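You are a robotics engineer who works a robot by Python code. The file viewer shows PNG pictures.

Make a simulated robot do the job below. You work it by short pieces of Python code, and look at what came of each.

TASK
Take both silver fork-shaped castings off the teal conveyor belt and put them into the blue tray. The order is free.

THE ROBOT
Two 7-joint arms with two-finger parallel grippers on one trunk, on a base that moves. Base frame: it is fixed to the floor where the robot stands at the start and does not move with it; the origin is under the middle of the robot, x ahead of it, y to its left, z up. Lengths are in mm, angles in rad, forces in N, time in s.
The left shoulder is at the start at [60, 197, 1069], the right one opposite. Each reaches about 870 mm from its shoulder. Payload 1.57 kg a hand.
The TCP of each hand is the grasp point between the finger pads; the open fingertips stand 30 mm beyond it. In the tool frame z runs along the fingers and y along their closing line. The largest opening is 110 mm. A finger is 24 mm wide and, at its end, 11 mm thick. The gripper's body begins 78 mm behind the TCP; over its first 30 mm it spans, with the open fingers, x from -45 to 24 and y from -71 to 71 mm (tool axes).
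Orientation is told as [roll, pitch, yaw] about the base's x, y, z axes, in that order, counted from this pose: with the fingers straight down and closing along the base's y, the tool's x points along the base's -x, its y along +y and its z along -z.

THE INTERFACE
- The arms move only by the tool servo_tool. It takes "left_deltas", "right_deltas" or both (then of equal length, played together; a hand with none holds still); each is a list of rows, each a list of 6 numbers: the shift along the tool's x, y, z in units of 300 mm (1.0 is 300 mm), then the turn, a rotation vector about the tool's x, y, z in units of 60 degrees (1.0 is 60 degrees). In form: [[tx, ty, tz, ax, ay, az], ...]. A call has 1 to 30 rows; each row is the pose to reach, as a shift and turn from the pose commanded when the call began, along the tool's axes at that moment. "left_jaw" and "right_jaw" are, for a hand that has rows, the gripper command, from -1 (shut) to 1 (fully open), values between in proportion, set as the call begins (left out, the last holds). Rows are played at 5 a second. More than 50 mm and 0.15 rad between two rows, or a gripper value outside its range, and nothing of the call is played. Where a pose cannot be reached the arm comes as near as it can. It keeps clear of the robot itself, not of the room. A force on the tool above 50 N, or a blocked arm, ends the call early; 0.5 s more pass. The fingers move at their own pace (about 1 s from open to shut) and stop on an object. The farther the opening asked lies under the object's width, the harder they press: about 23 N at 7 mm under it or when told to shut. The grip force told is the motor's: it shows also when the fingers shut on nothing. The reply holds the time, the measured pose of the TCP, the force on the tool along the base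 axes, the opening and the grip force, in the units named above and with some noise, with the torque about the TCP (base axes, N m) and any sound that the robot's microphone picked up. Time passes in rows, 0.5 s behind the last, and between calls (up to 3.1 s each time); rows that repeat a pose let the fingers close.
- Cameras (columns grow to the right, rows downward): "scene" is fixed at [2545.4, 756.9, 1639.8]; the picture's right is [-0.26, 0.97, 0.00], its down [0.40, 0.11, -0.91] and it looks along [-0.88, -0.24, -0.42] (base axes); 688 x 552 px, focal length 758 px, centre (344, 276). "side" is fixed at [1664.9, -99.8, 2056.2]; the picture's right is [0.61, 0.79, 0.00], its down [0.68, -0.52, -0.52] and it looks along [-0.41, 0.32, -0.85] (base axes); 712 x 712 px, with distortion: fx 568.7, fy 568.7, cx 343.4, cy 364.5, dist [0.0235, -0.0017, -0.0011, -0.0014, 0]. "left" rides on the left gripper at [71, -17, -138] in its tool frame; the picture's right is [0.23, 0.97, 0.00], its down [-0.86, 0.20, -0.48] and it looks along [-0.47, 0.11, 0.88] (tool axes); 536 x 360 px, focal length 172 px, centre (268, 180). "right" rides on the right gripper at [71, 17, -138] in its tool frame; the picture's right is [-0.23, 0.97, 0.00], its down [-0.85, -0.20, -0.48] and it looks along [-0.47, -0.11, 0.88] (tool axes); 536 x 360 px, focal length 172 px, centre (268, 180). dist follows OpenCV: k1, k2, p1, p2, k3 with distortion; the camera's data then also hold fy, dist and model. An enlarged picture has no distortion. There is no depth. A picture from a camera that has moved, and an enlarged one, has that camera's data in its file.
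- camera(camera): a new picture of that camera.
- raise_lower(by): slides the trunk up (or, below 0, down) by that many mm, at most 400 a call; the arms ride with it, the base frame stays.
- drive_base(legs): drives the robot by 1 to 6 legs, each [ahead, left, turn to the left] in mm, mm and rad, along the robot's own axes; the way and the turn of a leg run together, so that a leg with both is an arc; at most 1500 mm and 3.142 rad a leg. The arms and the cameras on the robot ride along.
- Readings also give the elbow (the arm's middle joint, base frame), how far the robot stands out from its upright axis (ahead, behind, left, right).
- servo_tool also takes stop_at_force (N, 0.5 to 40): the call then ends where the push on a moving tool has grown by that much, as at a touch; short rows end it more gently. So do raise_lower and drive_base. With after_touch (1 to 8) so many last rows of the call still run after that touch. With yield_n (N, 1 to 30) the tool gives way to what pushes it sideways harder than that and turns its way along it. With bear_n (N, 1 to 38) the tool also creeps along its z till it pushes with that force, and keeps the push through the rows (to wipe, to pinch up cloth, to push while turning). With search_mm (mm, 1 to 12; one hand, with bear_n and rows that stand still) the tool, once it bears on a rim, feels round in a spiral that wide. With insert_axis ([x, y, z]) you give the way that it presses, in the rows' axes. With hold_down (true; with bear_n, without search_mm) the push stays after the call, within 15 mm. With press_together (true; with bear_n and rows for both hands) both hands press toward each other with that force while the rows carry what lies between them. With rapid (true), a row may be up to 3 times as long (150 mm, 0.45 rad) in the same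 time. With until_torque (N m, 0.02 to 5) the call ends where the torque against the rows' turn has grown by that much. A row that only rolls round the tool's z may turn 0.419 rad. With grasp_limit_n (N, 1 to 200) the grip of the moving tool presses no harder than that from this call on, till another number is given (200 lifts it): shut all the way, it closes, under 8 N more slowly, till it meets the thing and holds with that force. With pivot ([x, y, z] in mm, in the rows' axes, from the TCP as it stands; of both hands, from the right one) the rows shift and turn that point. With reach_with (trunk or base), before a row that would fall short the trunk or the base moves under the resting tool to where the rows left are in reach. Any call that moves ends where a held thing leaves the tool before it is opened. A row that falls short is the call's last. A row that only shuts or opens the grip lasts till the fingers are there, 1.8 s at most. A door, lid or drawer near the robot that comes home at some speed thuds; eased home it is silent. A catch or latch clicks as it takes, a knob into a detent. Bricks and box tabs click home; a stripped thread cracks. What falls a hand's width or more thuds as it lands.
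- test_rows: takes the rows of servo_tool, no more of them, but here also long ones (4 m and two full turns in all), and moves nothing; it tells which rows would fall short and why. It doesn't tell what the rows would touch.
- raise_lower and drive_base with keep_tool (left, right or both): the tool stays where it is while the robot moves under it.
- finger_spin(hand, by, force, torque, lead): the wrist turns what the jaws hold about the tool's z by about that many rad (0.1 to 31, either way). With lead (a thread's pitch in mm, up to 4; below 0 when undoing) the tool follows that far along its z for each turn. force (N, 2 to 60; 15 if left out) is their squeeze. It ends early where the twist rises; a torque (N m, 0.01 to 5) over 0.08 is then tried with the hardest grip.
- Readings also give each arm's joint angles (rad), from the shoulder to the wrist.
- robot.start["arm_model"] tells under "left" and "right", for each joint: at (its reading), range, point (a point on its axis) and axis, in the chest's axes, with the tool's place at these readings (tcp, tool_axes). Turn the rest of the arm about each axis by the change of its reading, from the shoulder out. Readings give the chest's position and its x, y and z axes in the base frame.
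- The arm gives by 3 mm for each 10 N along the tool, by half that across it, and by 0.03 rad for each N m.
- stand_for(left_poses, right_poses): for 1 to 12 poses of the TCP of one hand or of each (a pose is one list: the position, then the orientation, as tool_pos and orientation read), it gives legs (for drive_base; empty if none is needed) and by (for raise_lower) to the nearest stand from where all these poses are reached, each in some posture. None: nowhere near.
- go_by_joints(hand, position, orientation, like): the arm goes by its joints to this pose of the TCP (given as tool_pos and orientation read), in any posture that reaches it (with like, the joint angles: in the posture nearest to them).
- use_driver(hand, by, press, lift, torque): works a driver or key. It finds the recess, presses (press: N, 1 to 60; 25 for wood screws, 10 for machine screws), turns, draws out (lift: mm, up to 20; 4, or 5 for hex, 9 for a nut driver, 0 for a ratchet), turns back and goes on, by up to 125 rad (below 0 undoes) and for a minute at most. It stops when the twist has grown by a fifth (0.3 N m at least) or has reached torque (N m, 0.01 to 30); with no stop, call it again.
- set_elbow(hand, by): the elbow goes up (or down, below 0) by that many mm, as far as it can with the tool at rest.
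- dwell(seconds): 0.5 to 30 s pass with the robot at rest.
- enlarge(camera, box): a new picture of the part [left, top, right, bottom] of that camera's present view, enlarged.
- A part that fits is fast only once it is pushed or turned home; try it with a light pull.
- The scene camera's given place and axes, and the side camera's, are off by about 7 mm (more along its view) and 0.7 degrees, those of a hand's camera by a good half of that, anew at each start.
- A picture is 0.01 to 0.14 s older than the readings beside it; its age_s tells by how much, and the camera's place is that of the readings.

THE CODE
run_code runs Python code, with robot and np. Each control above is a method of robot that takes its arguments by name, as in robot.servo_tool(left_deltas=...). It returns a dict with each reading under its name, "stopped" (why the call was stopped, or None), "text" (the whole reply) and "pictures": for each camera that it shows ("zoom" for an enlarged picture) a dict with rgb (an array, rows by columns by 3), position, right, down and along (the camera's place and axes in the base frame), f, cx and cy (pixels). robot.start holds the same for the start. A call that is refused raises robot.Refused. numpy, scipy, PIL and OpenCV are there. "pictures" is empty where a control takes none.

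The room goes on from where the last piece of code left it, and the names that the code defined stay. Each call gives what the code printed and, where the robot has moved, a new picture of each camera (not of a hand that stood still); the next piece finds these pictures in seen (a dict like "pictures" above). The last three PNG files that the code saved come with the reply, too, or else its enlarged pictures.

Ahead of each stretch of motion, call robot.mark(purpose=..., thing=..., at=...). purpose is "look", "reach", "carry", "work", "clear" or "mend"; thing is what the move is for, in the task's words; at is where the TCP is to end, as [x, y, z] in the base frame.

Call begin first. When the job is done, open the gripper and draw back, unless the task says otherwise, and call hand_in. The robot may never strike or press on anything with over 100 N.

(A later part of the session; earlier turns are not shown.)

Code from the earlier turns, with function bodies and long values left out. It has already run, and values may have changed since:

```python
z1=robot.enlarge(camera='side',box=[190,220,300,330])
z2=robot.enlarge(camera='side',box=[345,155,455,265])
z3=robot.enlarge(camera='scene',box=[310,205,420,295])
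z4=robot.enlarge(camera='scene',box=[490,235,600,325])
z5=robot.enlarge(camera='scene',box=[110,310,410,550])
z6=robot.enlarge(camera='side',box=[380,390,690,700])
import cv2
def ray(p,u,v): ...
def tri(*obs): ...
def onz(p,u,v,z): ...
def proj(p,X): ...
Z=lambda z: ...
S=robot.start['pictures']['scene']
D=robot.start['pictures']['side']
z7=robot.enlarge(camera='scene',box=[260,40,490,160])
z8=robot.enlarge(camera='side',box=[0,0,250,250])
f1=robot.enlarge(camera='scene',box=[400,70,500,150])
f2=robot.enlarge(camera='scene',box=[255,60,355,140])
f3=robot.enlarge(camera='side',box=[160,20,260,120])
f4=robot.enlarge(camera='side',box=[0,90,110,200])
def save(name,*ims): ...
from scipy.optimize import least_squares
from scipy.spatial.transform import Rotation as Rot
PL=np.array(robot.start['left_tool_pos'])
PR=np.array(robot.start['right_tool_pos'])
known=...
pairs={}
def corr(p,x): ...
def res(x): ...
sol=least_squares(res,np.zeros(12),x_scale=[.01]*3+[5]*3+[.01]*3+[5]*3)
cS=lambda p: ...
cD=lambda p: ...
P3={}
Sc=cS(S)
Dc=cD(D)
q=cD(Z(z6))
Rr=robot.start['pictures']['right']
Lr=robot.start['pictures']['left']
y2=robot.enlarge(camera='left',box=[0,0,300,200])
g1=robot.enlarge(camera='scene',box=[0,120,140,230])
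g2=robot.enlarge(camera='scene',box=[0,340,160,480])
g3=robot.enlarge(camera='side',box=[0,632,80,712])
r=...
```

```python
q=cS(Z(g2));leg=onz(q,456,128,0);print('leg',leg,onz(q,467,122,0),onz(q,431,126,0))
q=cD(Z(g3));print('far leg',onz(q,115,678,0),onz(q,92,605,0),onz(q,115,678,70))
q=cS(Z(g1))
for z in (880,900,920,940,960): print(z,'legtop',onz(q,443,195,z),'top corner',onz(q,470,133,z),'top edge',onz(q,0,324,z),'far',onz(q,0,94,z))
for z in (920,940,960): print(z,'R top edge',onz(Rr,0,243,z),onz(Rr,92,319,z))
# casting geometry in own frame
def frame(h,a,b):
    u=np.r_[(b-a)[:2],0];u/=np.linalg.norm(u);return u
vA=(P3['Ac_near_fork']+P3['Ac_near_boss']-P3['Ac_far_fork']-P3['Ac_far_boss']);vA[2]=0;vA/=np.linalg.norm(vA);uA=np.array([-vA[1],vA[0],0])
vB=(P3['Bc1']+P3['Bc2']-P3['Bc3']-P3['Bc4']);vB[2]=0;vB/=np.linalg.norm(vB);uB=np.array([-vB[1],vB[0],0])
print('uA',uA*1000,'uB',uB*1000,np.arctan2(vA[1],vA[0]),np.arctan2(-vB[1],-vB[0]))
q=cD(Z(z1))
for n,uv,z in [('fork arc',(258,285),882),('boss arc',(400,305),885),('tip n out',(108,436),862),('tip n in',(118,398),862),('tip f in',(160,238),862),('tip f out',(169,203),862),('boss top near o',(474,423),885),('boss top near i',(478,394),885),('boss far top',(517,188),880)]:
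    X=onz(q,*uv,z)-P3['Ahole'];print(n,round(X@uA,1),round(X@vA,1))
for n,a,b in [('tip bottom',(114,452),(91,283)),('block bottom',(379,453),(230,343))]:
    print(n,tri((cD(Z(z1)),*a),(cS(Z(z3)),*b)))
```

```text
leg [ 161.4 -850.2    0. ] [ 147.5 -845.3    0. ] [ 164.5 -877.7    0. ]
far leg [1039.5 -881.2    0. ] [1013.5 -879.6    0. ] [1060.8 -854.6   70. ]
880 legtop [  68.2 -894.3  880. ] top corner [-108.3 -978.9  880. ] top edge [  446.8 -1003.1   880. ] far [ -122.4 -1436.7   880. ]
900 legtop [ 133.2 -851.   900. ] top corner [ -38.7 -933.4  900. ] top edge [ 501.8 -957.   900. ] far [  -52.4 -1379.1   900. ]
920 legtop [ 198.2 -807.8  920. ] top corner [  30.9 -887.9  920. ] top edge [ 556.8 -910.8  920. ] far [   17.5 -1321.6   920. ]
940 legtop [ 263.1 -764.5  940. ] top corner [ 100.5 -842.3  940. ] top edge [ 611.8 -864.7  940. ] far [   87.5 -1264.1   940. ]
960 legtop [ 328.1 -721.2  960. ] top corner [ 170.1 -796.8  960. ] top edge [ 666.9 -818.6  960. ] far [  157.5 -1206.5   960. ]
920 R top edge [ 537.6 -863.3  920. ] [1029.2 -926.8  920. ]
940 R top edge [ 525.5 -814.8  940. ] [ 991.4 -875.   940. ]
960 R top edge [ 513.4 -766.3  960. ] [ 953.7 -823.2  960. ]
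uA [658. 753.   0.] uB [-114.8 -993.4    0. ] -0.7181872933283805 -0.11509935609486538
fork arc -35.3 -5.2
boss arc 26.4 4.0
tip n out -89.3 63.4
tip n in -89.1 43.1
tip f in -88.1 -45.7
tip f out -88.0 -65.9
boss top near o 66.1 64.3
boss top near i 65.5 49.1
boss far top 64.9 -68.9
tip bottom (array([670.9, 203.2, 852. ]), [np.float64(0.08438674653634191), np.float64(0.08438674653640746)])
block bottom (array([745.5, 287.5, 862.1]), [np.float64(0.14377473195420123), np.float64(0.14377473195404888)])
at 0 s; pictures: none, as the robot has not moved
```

```python
print('handles',[tri((Lr,*a),(Rr,*b)) for a,b in [((141,116),(266,131)),((175,125),(297,127)),((170,110),(266,122)),((196,116),(290,119))]])
print('encoder',tri((Lr,86,127),(Rr,295,138)))
print('left hand after drive in scene/side',proj(Sc,[494,986+75,1145]),proj(Sc,[494,986+75,1400]),proj(Dc,[494,986+75,1145]))
print('tablet?',tri((Dc,440,76),(Lr,470,226)), 'far hood corner', onz(Dc,441,95,1000))
R0=np.diag([-1.,1,-1])
def Rof(o): return Rot.from_euler('xyz',o).as_matrix()@R0
def rows_for(p0,R_0,poses):
    out=[]
    for p,R in poses:
        t=R_0.T@(np.array(p)-p0)/300; a=Rot.from_matrix(R_0.T@R).as_rotvec()/(np.pi/3)
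        out.append([float(v) for v in np.r_[t,a]])
    return out
def ease(n):
    t=np.arange(1,n+1)/n; return (1-np.cos(np.pi*t))/2
def bez(pts,s):
    pts=[np.array(p,float) for p in pts]
    while len(pts)>1: pts=[a*(1-s)+b*s for a,b in zip(pts[:-1],pts[1:])]
    return pts[0]
def path(pts,Ra,Rb,n,rot_end=1.0,rot_start=0.0):
    ss=np.linspace(0,1,400);C=np.array([bez(pts,s) for s in ss]);L=np.r_[0,np.cumsum(np.linalg.norm(np.diff(C,axis=0),axis=1))]
    rv=Rot.from_matrix(Rb@Ra.T).as_rotvec();out=[]
    for e in ease(n):
        s=np.interp(e*L[-1],L,ss) if L[-1]>1e-6 else e
        k=np.clip((e-rot_start)/(rot_end-rot_start),0,1)
        out.append((bez(pts,s),Rot.from_rotvec(rv*k).as_matrix()@Ra))
    return out
def steps(rows):
    a=np.vstack([np.zeros(6),rows]);d=np.diff(a,axis=0)
    return round(np.linalg.norm(d[:,:3],axis=1).max()*300,1),round(np.linalg.norm(d[:,3:],axis=1).max()*np.pi/3,3)
def pose(r,h): return np.array(r[h+'_tool_pos'],float),Rof(r[h+'_orientation'])
```

```text
handles [(array([461.5,  21.6, 593. ]), [np.float64(1.468915015101199), np.float64(1.468915015101247)]), (array([470.5, 146.5, 593. ]), [np.float64(2.4393449758553736), np.float64(2.4393449758553625)]), (array([465.7,  18.4, 367.6]), [np.float64(2.100941756330235), np.float64(2.100941756330191)]), (array([473.7, 143. , 361.5]), [np.float64(4.816767060577384), np.float64(4.81676706057749)])]
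encoder (array([423.3, 103.2, 901. ]), [np.float64(1.2834536091716653), np.float64(1.283453609171678)])
left hand after drive in scene/side [664.3 152.5] [682.5  49.3] [417.5  42.8]
tablet? (array([ 473.2, 1179.6,  933.8]), [np.float64(53.216583007876906), np.float64(53.21658300787654)]) far hood corner [ 562.9 1118.2 1000. ]
at 0 s; pictures: none, as the robot has not moved
```

```python
gA=P3['Ahole']-4*uA; gB=P3['Bhole']-4*uB
robot.mark(purpose='reach',thing='both silver fork-shaped castings',at=[float(v) for v in gA])
r=robot.drive_base(legs=[[165,500,0]])
print(r['text'])
a1=robot.enlarge(camera='side',box=[190,220,300,330])
a2=robot.enlarge(camera='side',box=[345,155,455,265])
```

```text
time_s: 3.2
left_tool_pos: [491.5, 987.0, 1146.0]
left_orientation: [0.002, -0.001, 0.0]
left_wrist_force: [-0.2, 0.4, 0.1]
left_wrist_torque: [-0.05, 0.0, -0.01]
left_gripper_width: 109.9
left_grip_force: 0.1
left_joint angles: [0.625, 0.143, -0.218, 1.484, 0.03, 1.517, -0.843]
left_elbow: [282.2, 754.3, 1370.9]
right_tool_pos: [541.7, 550.4, 1163.6]
right_orientation: [-0.001, 0.002, 0.0]
right_wrist_force: [0.3, -0.2, 0.4]
right_wrist_torque: [0.0, 0.04, 0.01]
right_gripper_width: 110.1
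right_grip_force: 0.1
right_joint angles: [-0.463, 0.182, 0.227, 1.375, -0.04, 1.588, 0.686]
right_elbow: [301.3, 355.7, 1368.2]
trunk travel left (down, up): [-564.0, 426.0]
robot x, y, heading: [162.4, 504.0, 0.003]
stands out: [430.0, 321.0, 553.0, 308.0]
chest position: [164.8, 504.8, 1067.5]
chest axes: [[1.0, 0.0014, -0.0012], [-0.0014, 1.0, -0.0005], [0.0012, 0.0005, 1.0]]
at 3 s; pictures: scene, right, left, side, 024_zoom.png, 025_zoom.png
```

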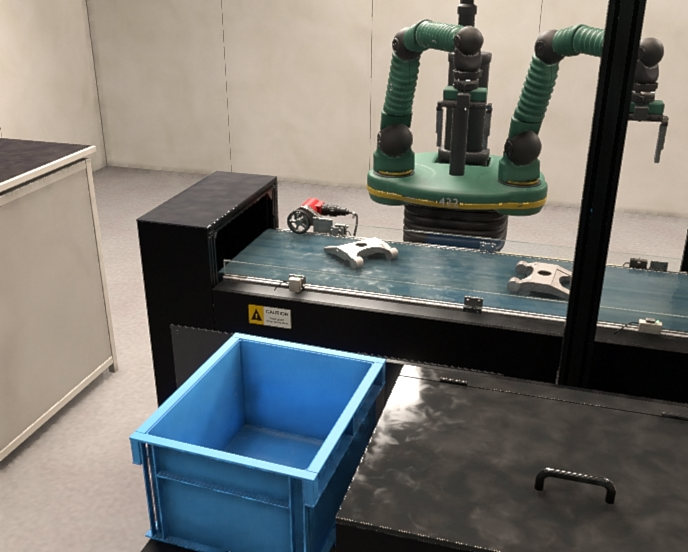

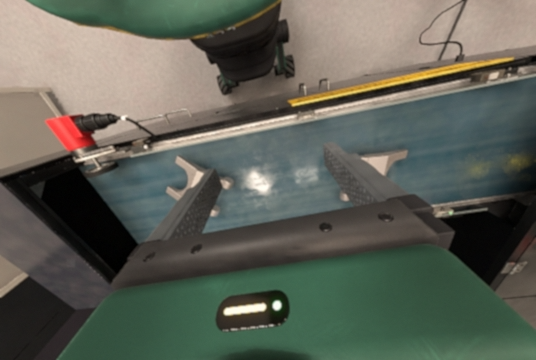

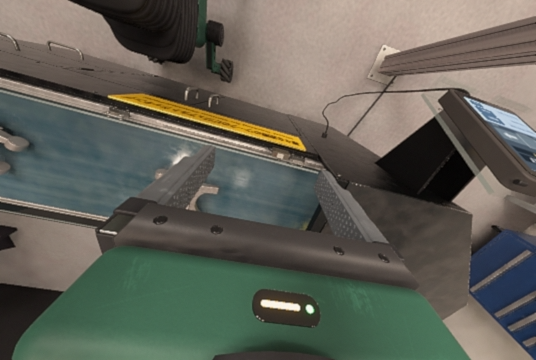

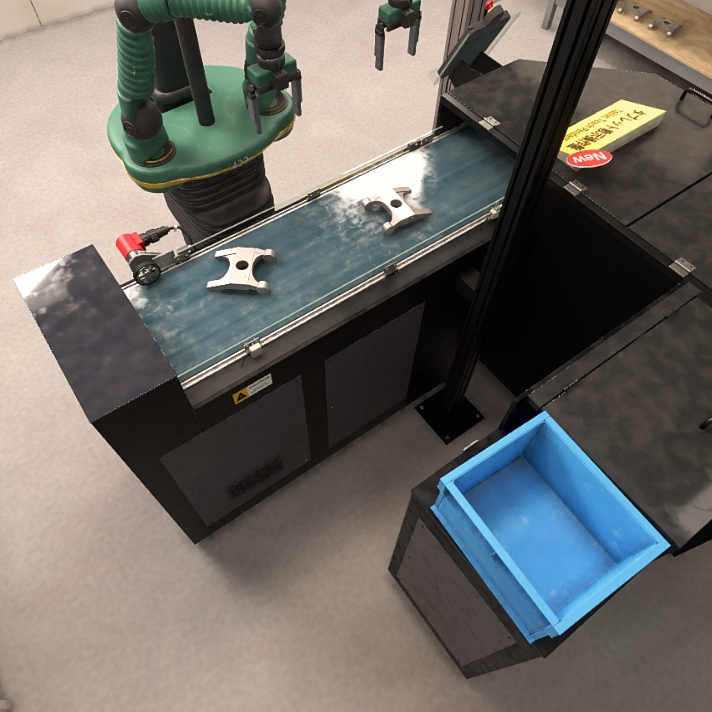

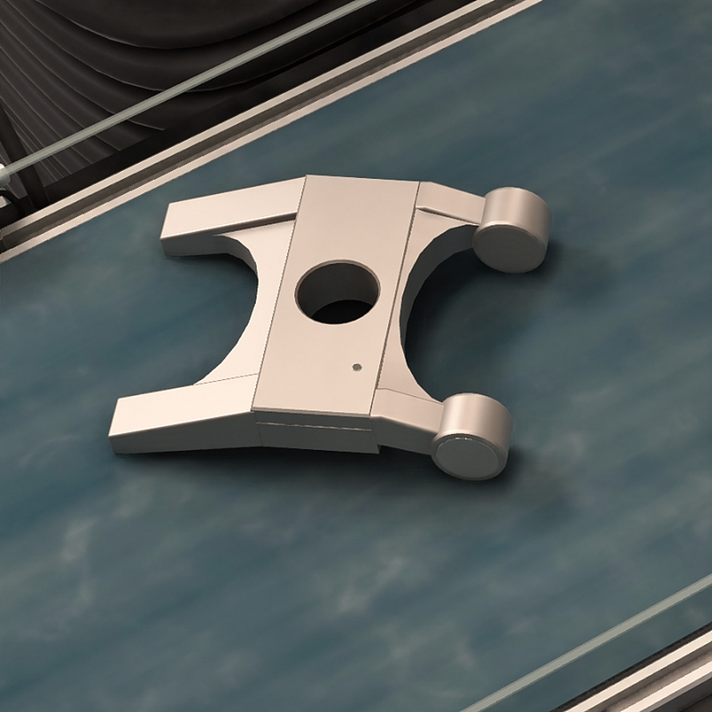

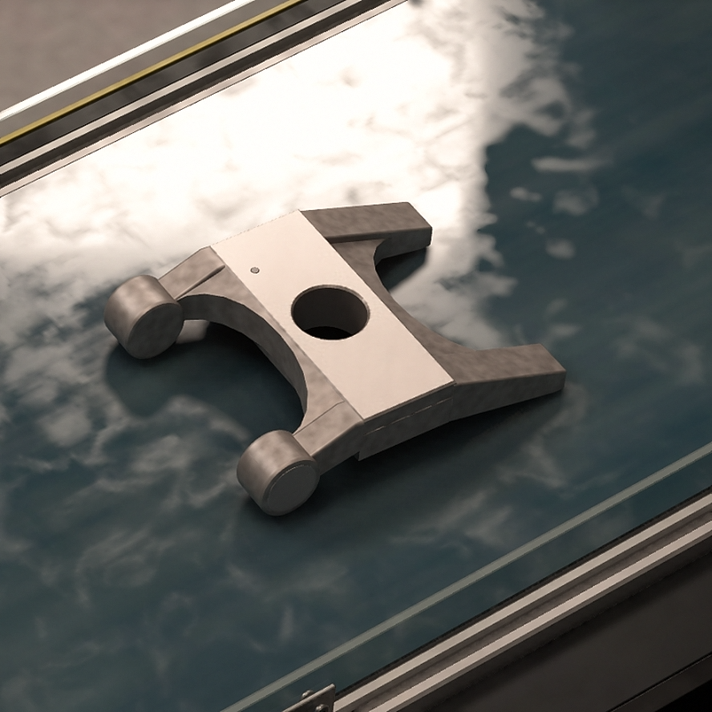

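```python
yawA=-0.722; yawB=-0.115
RA=Rof([0,0,yawA]);RB=Rof([0,0,yawB])
pl,Rl=pose(r,'left');pr,Rr_=pose(r,'right')
hA=np.r_[gA[:2],945.];hB=np.r_[gB[:2],945.]
n=16
L=rows_for(pl,Rl,path([pl,hB+[0,0,150],hB],Rl,RB,n,0.85))
Rw=rows_for(pr,Rr_,path([pr,hA+[0,0,150],hA],Rr_,RA,n,0.85))
print(steps(L),steps(Rw))
t=robot.test_rows(left_deltas=L+rows_for(pl,Rl,[(np.r_[gB[:2],886],RB)]),right_deltas=Rw+rows_for(pr,Rr_,[(np.r_[gA[:2],886],RA)]))
print(t['text'])
```

```text
(np.float64(39.8), np.float64(0.013)) (np.float64(37.1), np.float64(0.083))
every row is in reach
at 3 s; pictures: scene, side
```

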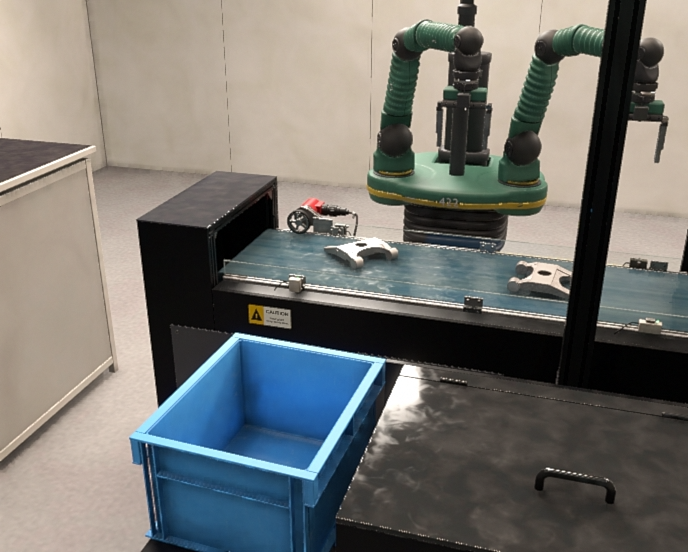

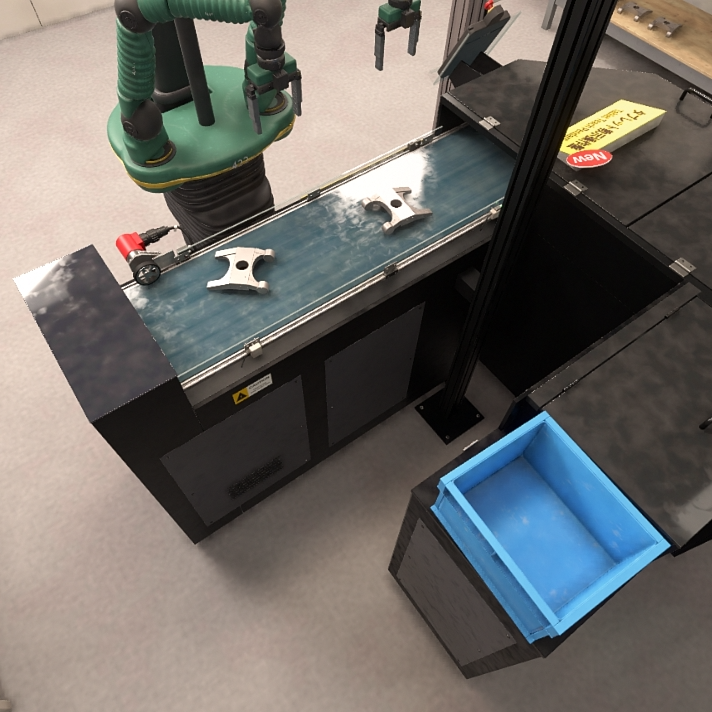

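```python
robot.mark(purpose='reach',thing='both silver fork-shaped castings',at=[float(v) for v in hA])
r=robot.servo_tool(left_deltas=L,right_deltas=Rw,left_jaw=0.67,right_jaw=0.67)
print(r['text'])
b1=robot.enlarge(camera='side',box=[180,200,300,320]);b2=robot.enlarge(camera='side',box=[335,135,455,255])
b3=robot.enlarge(camera='scene',box=[305,190,425,290]);b4=robot.enlarge(camera='scene',box=[485,210,605,310])
def draw(p,pts,col=(255,0,0)):
    im=np.ascontiguousarray(p['rgb']).copy()
    for X in pts:
        u,v=proj(p,X);cv2.drawMarker(im,(int(round(u)),int(round(v))),col,cv2.MARKER_CROSS,9,1)
    return im
def tips(r,h):
    p,R=pose(r,h);w=r[h+'_gripper_width']/2
    return [p+R@np.array([x,s*(w+y),30]) for s in(-1,1) for x in(-12,12) for y in (0,11)]
save('a.png',draw(cD(Z(b1)),tips(r,'right')),draw(cS(Z(b3)),tips(r,'right')))
save('b.png',draw(cD(Z(b2)),tips(r,'left')),draw(cS(Z(b4)),tips(r,'left')))
```

```text
time_s: 7.5
left_tool_pos: [749.3, 799.5, 945.9]
left_orientation: [-0.003, -0.001, -0.114]
left_wrist_force: [0.7, -0.6, -0.3]
left_wrist_torque: [-0.03, 0.02, -0.02]
left_gripper_width: 92.1
left_grip_force: 0.1
left_joint angles: [0.18, 0.728, -0.01, 1.239, 0.01, 1.173, -0.307]
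left_elbow: [452.4, 742.6, 1278.5]
right_tool_pos: [678.0, 311.1, 947.4]
right_orientation: [0.003, 0.0, -0.717]
right_wrist_force: [-0.8, -0.1, 0.6]
right_wrist_torque: [0.04, 0.03, -0.01]
right_gripper_width: 92.3
right_grip_force: 0.0
right_joint angles: [-0.063, 0.464, -0.079, 1.681, 0.045, 0.993, 0.689]
right_elbow: [396.0, 315.3, 1329.3]
left joints allow a turn about the tool's z of: [2.967, -3.665]
right joints allow a turn about the tool's z of: [2.618, -4.538]
trunk travel left (down, up): [-564.0, 426.0]
robot x, y, heading: [162.4, 504.2, 0.003]
stands out: [633.0, 320.0, 358.0, 308.0]
chest position: [166.3, 505.8, 1068.1]
chest axes: [[1.0, 0.0014, -0.0026], [-0.0014, 1.0, -0.0004], [0.0026, 0.0004, 1.0]]
at 8 s; pictures: scene, right, left, side, a.png, b.png
```

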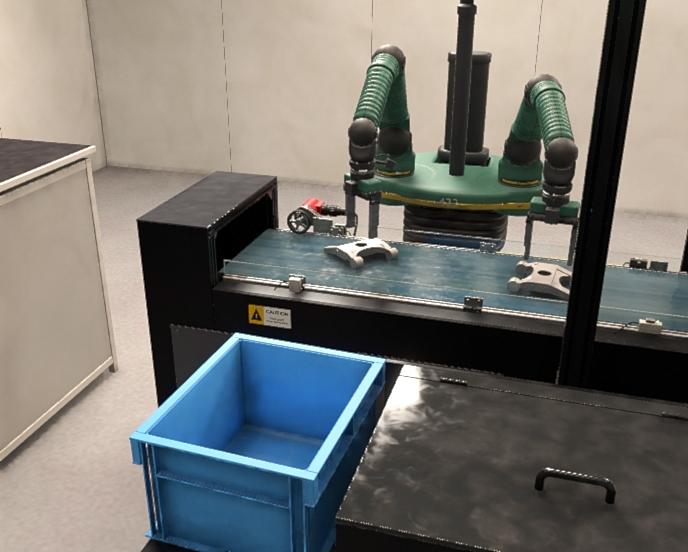

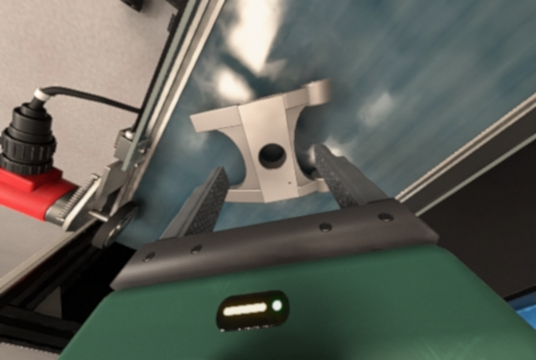

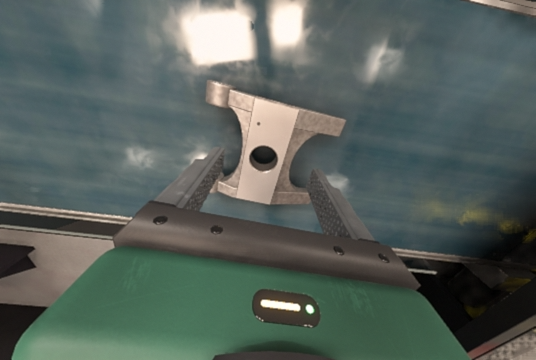

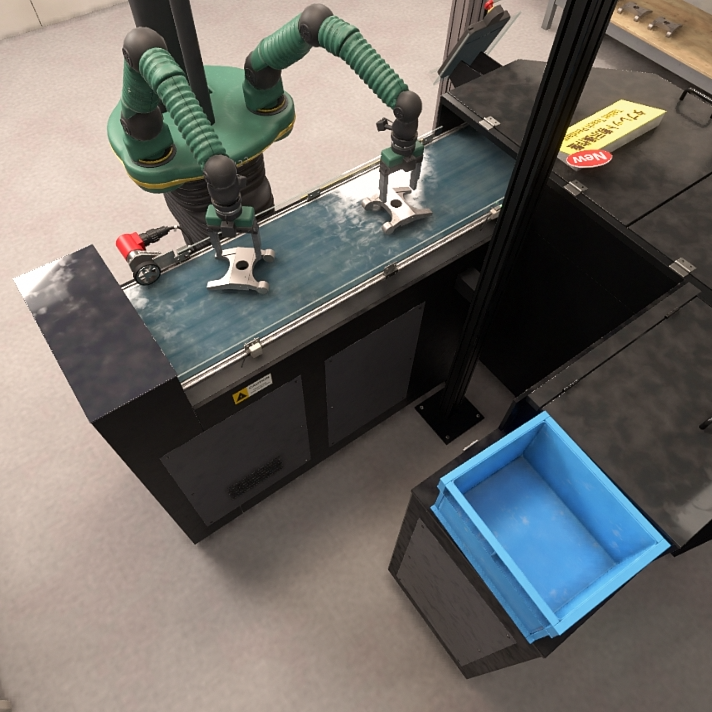

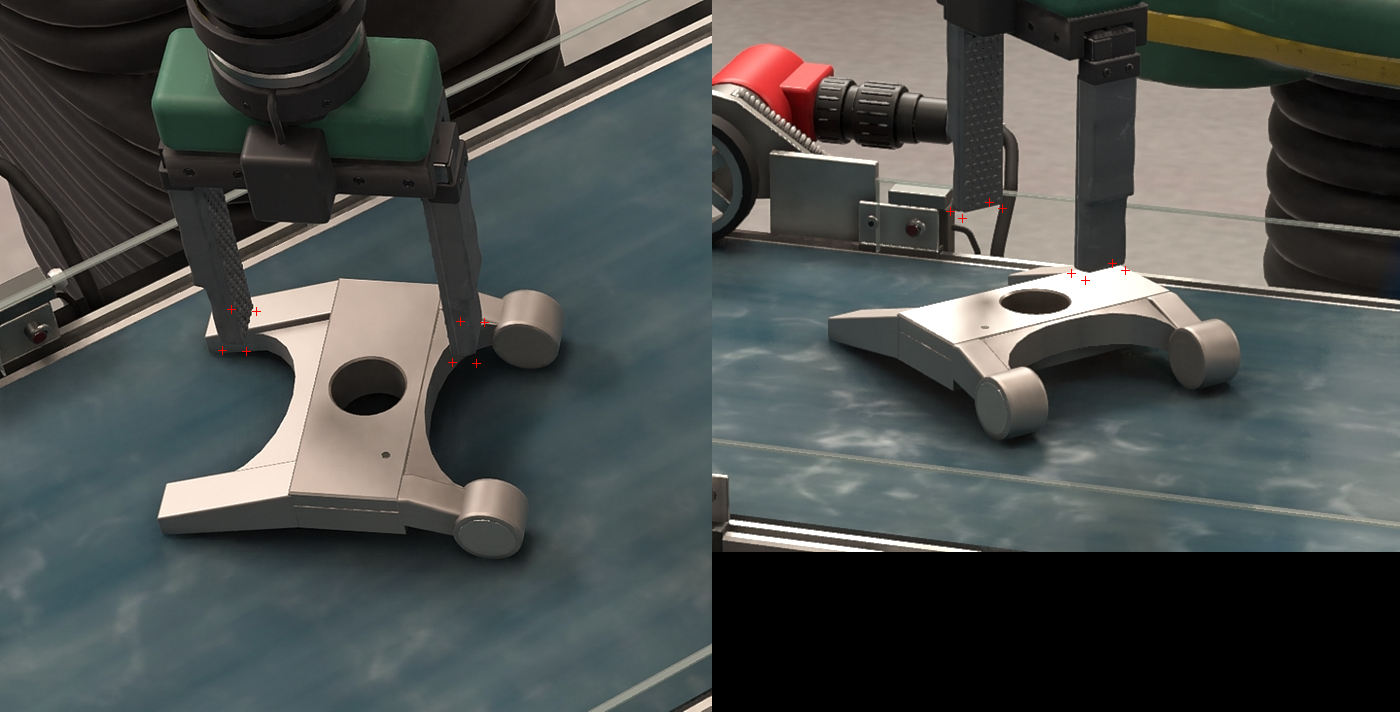

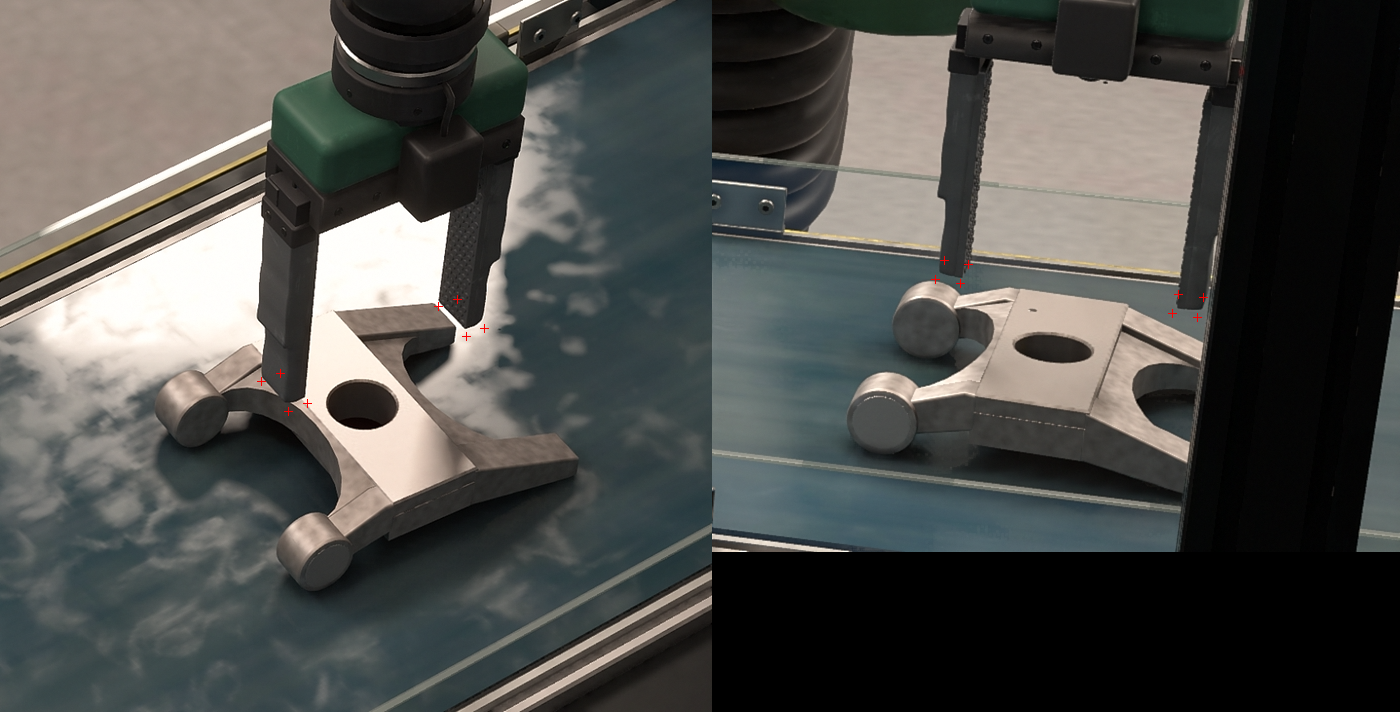

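```python
pl,Rl=pose(r,'left');pr,Rr_=pose(r,'right')
tA=np.r_[gA[:2],885.];tB=np.r_[gB[:2],885.]
L=rows_for(pl,RB,path([pl,tB],RB,RB,6));Rw=rows_for(pr,RA,path([pr,tA],RA,RA,6))
robot.mark(purpose='reach',thing='both silver fork-shaped castings',at=[float(v) for v in tA])
r=robot.servo_tool(left_deltas=L,right_deltas=Rw)
def brief(r):
    print('stopped',r['stopped'],'t',r['time_s'],'base',r.get('robot x, y, heading'),'out',r.get('stands out'))
    for h in('left','right'):print(h,r[h+'_tool_pos'],r[h+'_orientation'],'F',r[h+'_wrist_force'],'T',r[h+'_wrist_torque'],'w',r[h+'_gripper_width'],r[h+'_grip_force'])
brief(r)
if r['stopped'] is None and max(np.linalg.norm(r['left_wrist_force']),np.linalg.norm(r['right_wrist_force']))<4:
    r=robot.servo_tool(left_deltas=[[0]*6],right_deltas=[[0]*6],left_jaw=-1,right_jaw=-1)
    print(r['text'])
b1=robot.enlarge(camera='side',box=[180,200,300,320]);b2=robot.enlarge(camera='side',box=[335,135,455,255])
```

```text
stopped None t 9.0 base [162.3, 504.2, 0.003] out [633.0, 320.0, 359.0, 308.0]
left [750.0, 799.4, 884.0] [-0.003, -0.001, -0.114] F [0.4, -0.6, 0.9] T [0.0, 0.04, 0.01] w 92.1 0.0
right [680.7, 309.5, 884.3] [0.001, 0.0, -0.717] F [0.9, -0.5, -0.1] T [-0.03, 0.0, 0.01] w 92.3 0.2
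time_s: 10.1
left_tool_pos: [749.9, 799.7, 883.6]
left_orientation: [-0.002, -0.001, -0.114]
left_wrist_force: [0.5, 1.7, -0.1]
left_mean force: [0.01, 0.6, 0.04]
left_wrist_torque: [-0.28, 0.12, 0.06]
left_gripper_width: 67.8
left_grip_force: 22.8
left_joint angles: [0.18, 0.805, -0.01, 1.306, 0.01, 1.03, -0.309]
left_elbow: [470.0, 749.8, 1258.5]
right_tool_pos: [679.2, 309.1, 884.9]
right_orientation: [-0.003, 0.003, -0.724]
right_wrist_force: [-1.8, -2.3, -0.6]
right_mean force: [-1.54, -1.71, 0.23]
right_wrist_torque: [-0.38, 0.17, -0.05]
right_gripper_width: 67.0
right_grip_force: 22.5
right_joint angles: [-0.059, 0.574, -0.077, 1.73, 0.054, 0.84, 0.684]
right_elbow: [421.7, 317.1, 1310.1]
left joints allow a turn about the tool's z of: [3.142, -3.84]
right joints allow a turn about the tool's z of: [2.618, -4.538]
trunk travel left (down, up): [-564.0, 426.0]
robot x, y, heading: [162.3, 504.2, 0.003]
stands out: [633.0, 320.0, 354.0, 308.0]
chest position: [166.5, 505.4, 1068.1]
chest axes: [[1.0, 0.0014, -0.0027], [-0.0014, 1.0, 0.0], [0.0027, 0.0, 1.0]]
at 10 s; pictures: scene, right, left, side, 037_zoom.png, 038_zoom.png
```

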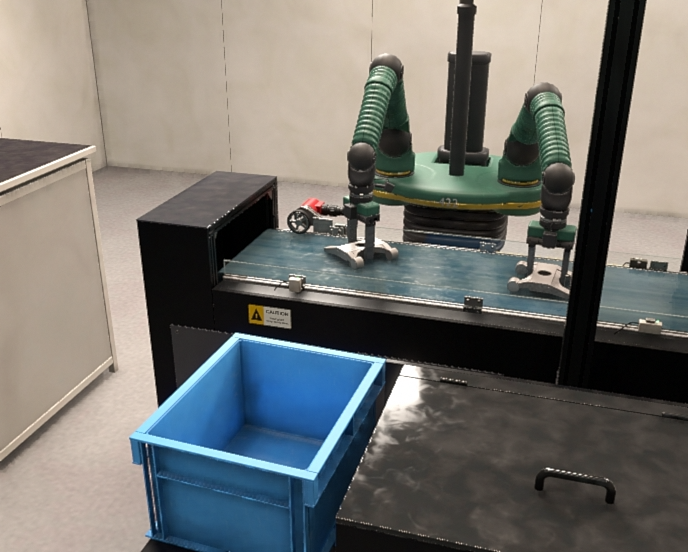

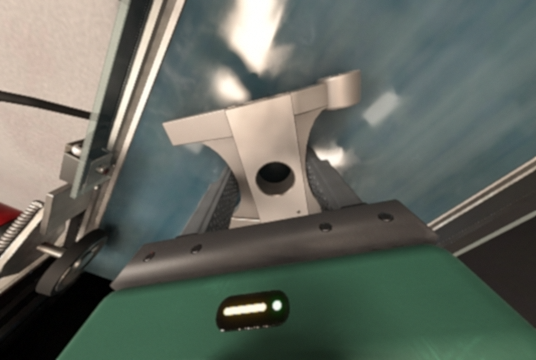

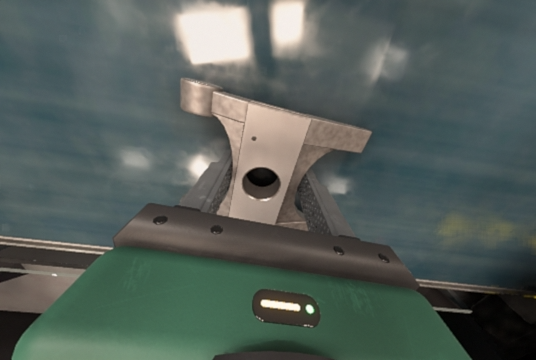

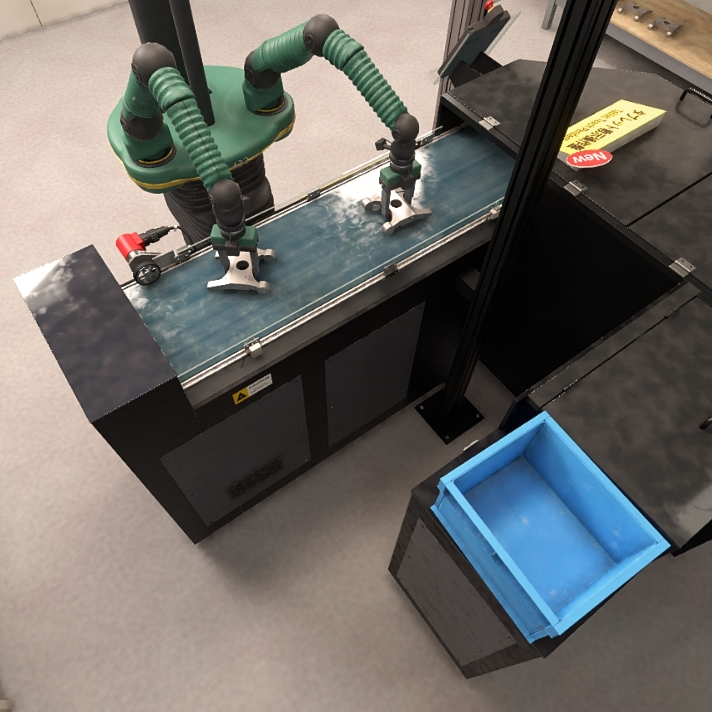

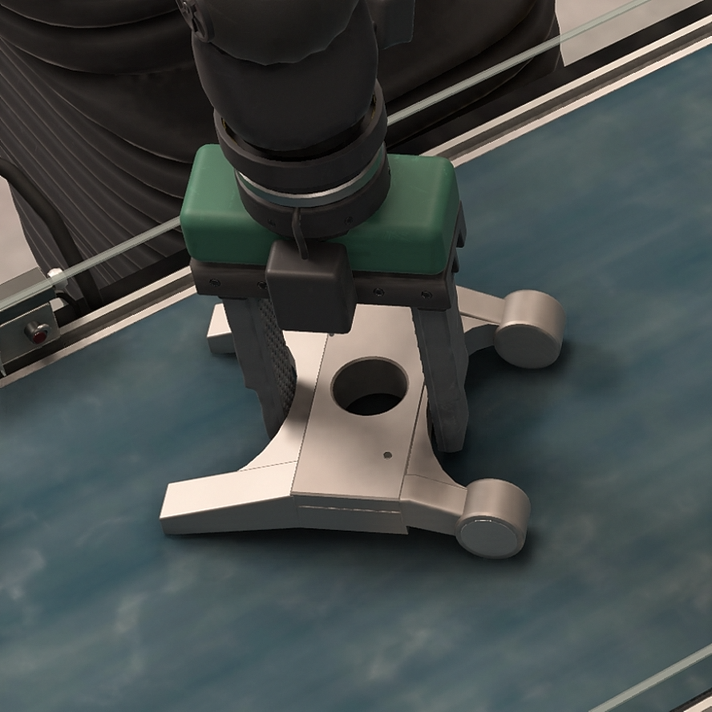

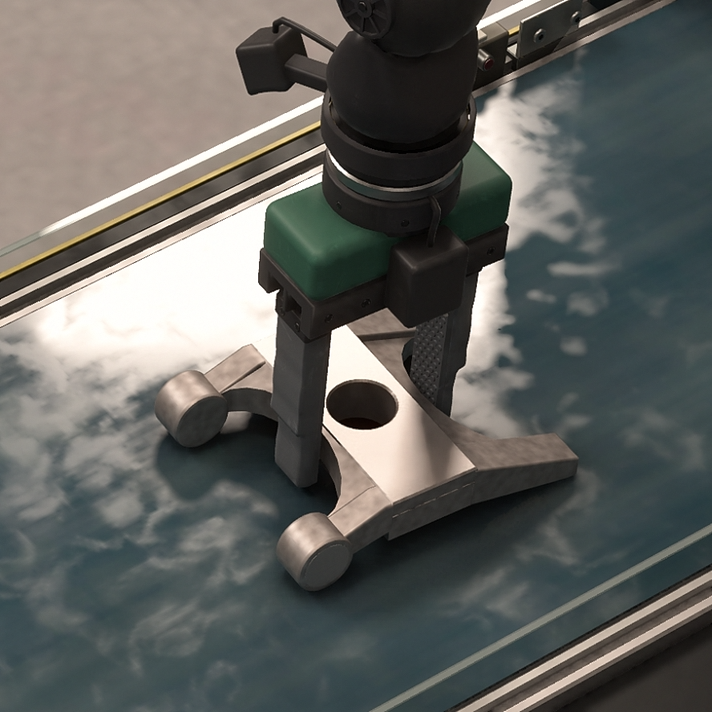

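```python
grip_pics={h:seen[h] for h in('left','right')};grip_r=r
c1=robot.enlarge(camera='scene',box=[355,130,565,270]);c2=robot.enlarge(camera='side',box=[90,40,320,270])
print('422',tri((cD(Z(z8)),155,577),(cS(Z(z7)),133,500)))
for z in (920,940):
    print(z,onz(cD(Z(z8)),364,420,z),onz(cD(Z(z8)),355,448,z),onz(cD(Z(z8)),330,472,z),onz(cS(Z(z7)),422,458,z))
```

```text
422 (array([209.9,   3.2, 924.7]), [np.float64(0.10774939264824787), np.float64(0.10774939264833357)])
920 [111.8 272.9 920. ] [146.9 245.4 920. ] [165.5 208.2 920. ] [-63.6 277.8 920. ]
940 [139.1 266.4 940. ] [173.6 239.4 940. ] [191.9 202.8 940. ] [  8.6 291.  940. ]
at 10 s; pictures: 040_zoom.png, 041_zoom.png
```

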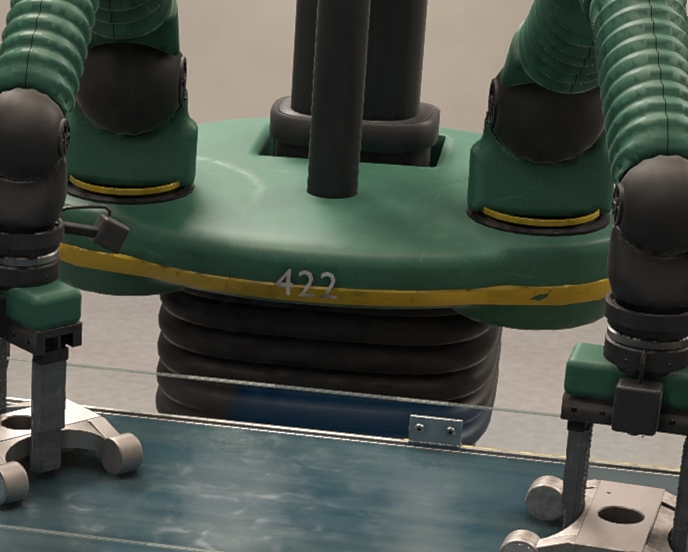

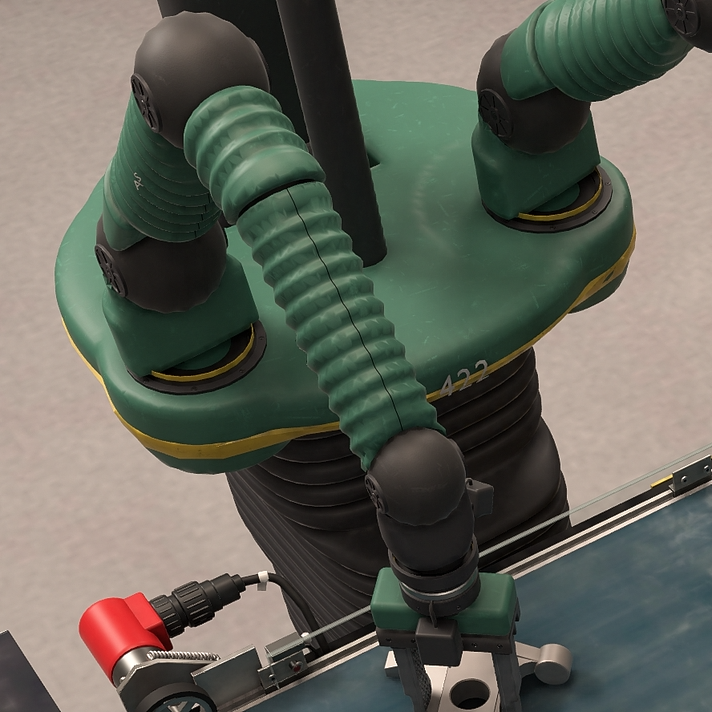

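```python
robot.mark(purpose='carry',thing='both silver fork-shaped castings',at=[float(tA[0]),float(tA[1]),1035.])
r=robot.raise_lower(by=150)
print(r['text'])
```

```text
time_s: 12.3
left_tool_pos: [751.6, 802.2, 1009.5]
left_orientation: [-0.003, 0.005, -0.114]
left_wrist_force: [-0.4, -0.4, -7.4]
left_wrist_torque: [0.05, 0.05, 0.0]
left_gripper_width: 67.8
left_grip_force: 23.4
left_joint angles: [0.18, 0.794, -0.014, 1.299, 0.012, 1.049, -0.311]
left_elbow: [464.7, 745.7, 1381.2]
right_tool_pos: [681.8, 308.7, 1013.3]
right_orientation: [-0.004, 0.0, -0.721]
right_wrist_force: [0.8, 0.5, 0.3]
right_wrist_torque: [-0.04, 0.01, -0.01]
right_gripper_width: 0.3
right_grip_force: 15.7
right_joint angles: [-0.063, 0.557, -0.079, 1.723, 0.052, 0.86, 0.686]
right_elbow: [421.7, 316.8, 1433.6]
trunk travel left (down, up): [-685.0, 305.0]
robot x, y, heading: [162.2, 504.2, 0.003]
stands out: [636.0, 320.0, 356.0, 308.0]
chest position: [169.5, 506.4, 1187.2]
chest axes: [[1.0, 0.0014, -0.0054], [-0.0014, 1.0, -0.0012], [0.0054, 0.0012, 1.0]]
heard: thud
stopped: the held thing left the tool; the commanded pose is now the measured one
at 12 s; pictures: scene, right, left, side
```

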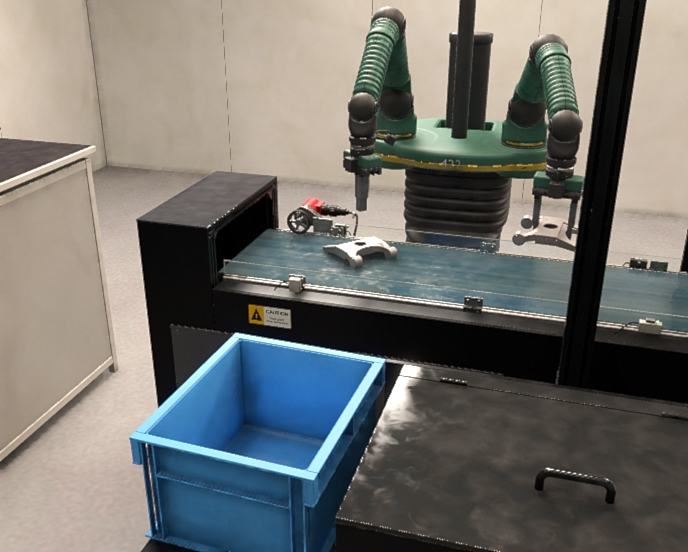

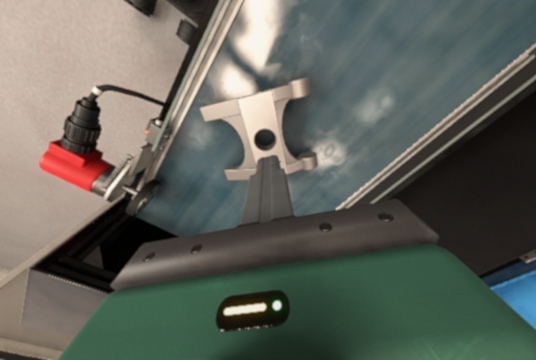

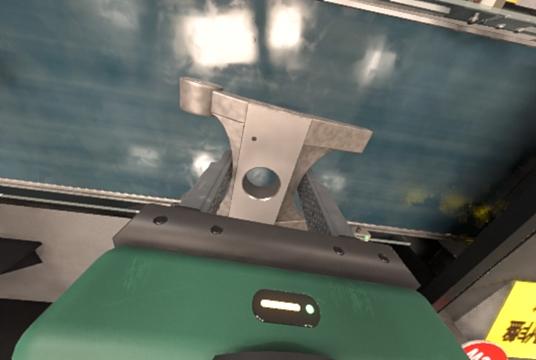

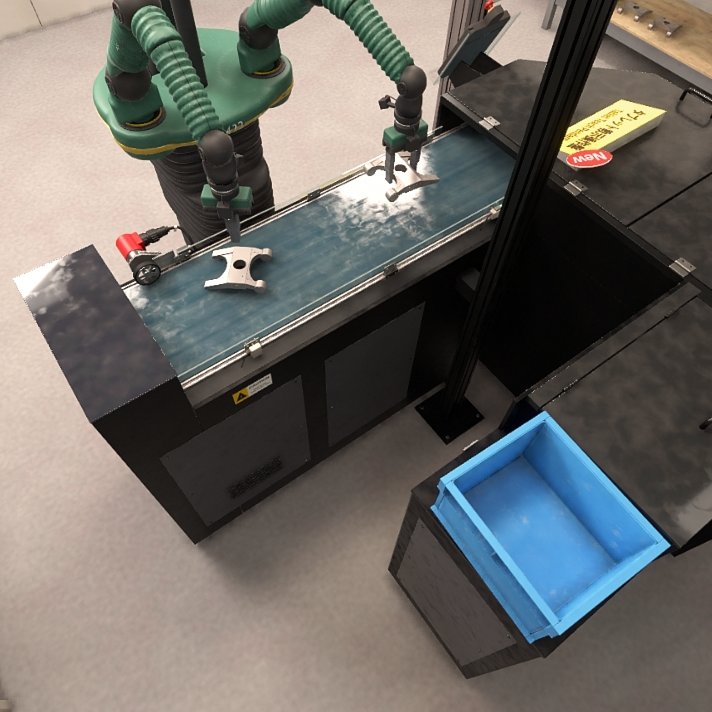

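```python
d1=robot.enlarge(camera='side',box=[185,210,295,320]);d2=robot.enlarge(camera='scene',box=[305,195,415,285]);d3=robot.enlarge(camera='scene',box=[490,175,600,265])
print(d1['text'],d1.keys())
```

```text
6.49 times; it has an f, cx and cy of its own dict_keys(['stopped', 'text', '6.49 times; it has an f, cx and cy of its own', 'pictures'])
at 12 s; pictures: 044_zoom.png, 045_zoom.png, 046_zoom.png
```

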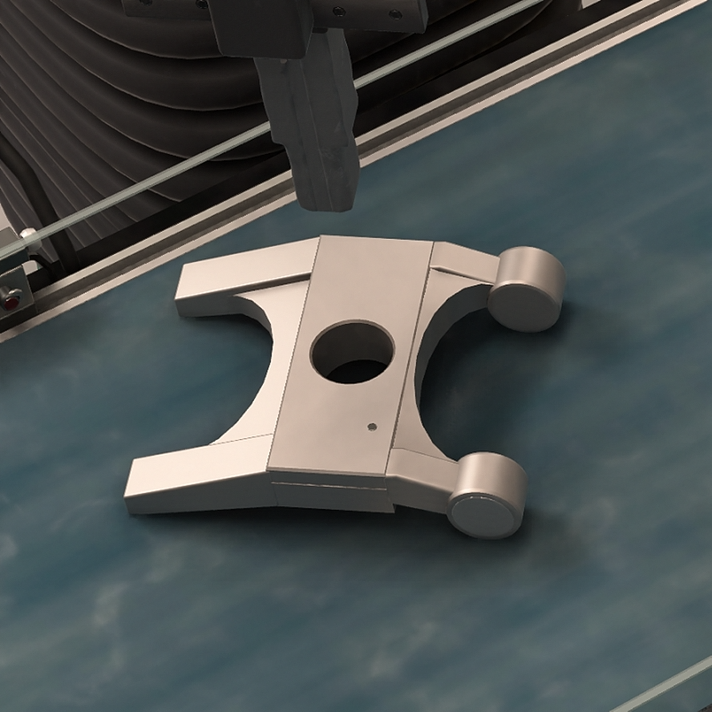

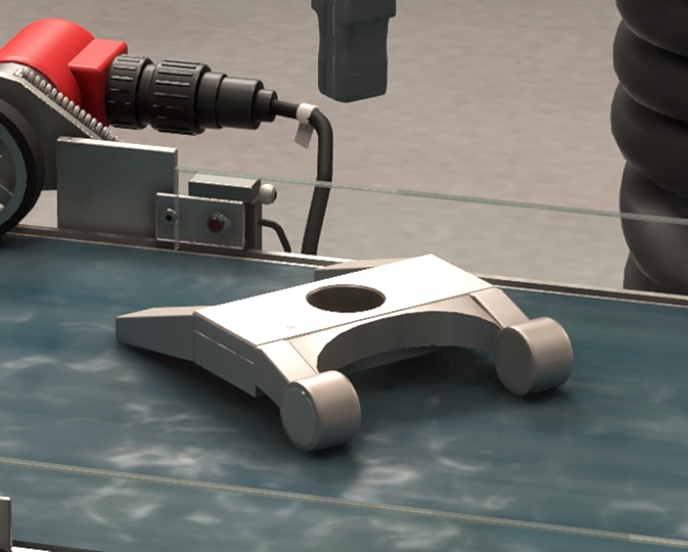

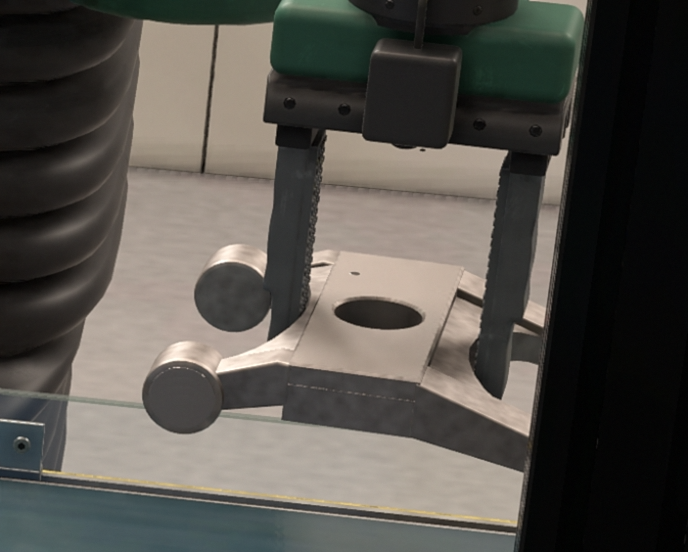

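```python
Q={}
for n,a,b in [('hole',(352,352),(346,298)),('nf',(267,468),(194,311)),('nb',(386,475),(254,346)),('fb',(434,241),(494,287)),('ff',(321,235),(432,254))]:
    X,e=tri((cD(Z(d1)),*a),(cS(Z(d2)),*b));Q[n]=X;print(n,X,round(e[0],1))
v=Q['nf']+Q['nb']-Q['ff']-Q['fb'];v[2]=0;v/=np.linalg.norm(v);uA=np.array([-v[1],v[0],0]);yawA=np.arctan2(v[1],v[0]);print(yawA)
assert abs(yawA+0.72)<0.05 and np.linalg.norm(Q['hole']-P3['Ahole'])<15
gA=Q['hole']-5*uA;tA=np.r_[gA[:2],883.];RA=Rof([0,0,yawA])
pr,Rr_=pose(r,'right')
Rw=rows_for(pr,Rr_,path([pr,tA+[0,0,70],tA],Rr_,RA,12))
robot.mark(purpose='mend',thing='silver fork-shaped casting that slipped back onto the belt',at=[float(v) for v in tA])
r=robot.servo_tool(right_deltas=Rw,right_jaw=0.67)
brief(r)
if r['stopped'] is None and np.linalg.norm(r['right_wrist_force'])<5:
    r=robot.servo_tool(right_deltas=[[0]*6],right_jaw=-1,grasp_limit_n=200)
    brief(r)
```

```text
hole [674.2 307.6 886.2] 0.2
nf [706.7 246.9 886.3] 0.0
nb [739.7 283.1 886.7] 0.4
fb [642.1 368.1 885.7] 0.2
ff [609.6 332.1 885.6] 0.3
-0.7183875324792696
stopped None t 15.6 base [162.4, 504.2, 0.003] out [634.0, 320.0, 355.0, 308.0]
left [751.2, 801.6, 1011.4] [-0.003, 0.003, -0.114] F [-0.2, -0.8, -6.0] T [0.05, 0.01, 0.01] w 67.7 22.7
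right [670.8, 305.5, 884.2] [0.003, -0.005, -0.722] F [1.6, 0.4, -0.1] T [0.02, -0.01, 0.0] w 92.5 0.0
stopped None t 16.7 base [162.4, 504.2, 0.003] out [634.0, 320.0, 355.0, 308.0]
left [751.0, 801.5, 1011.5] [-0.003, 0.003, -0.114] F [-0.3, -0.3, -6.8] T [0.06, 0.03, 0.02] w 67.7 22.8
right [669.7, 304.9, 884.1] [-0.003, -0.002, -0.722] F [-1.8, -1.5, 1.1] T [0.04, -0.13, 0.05] w 67.6 23.3
at 17 s; pictures: scene, right, side
```

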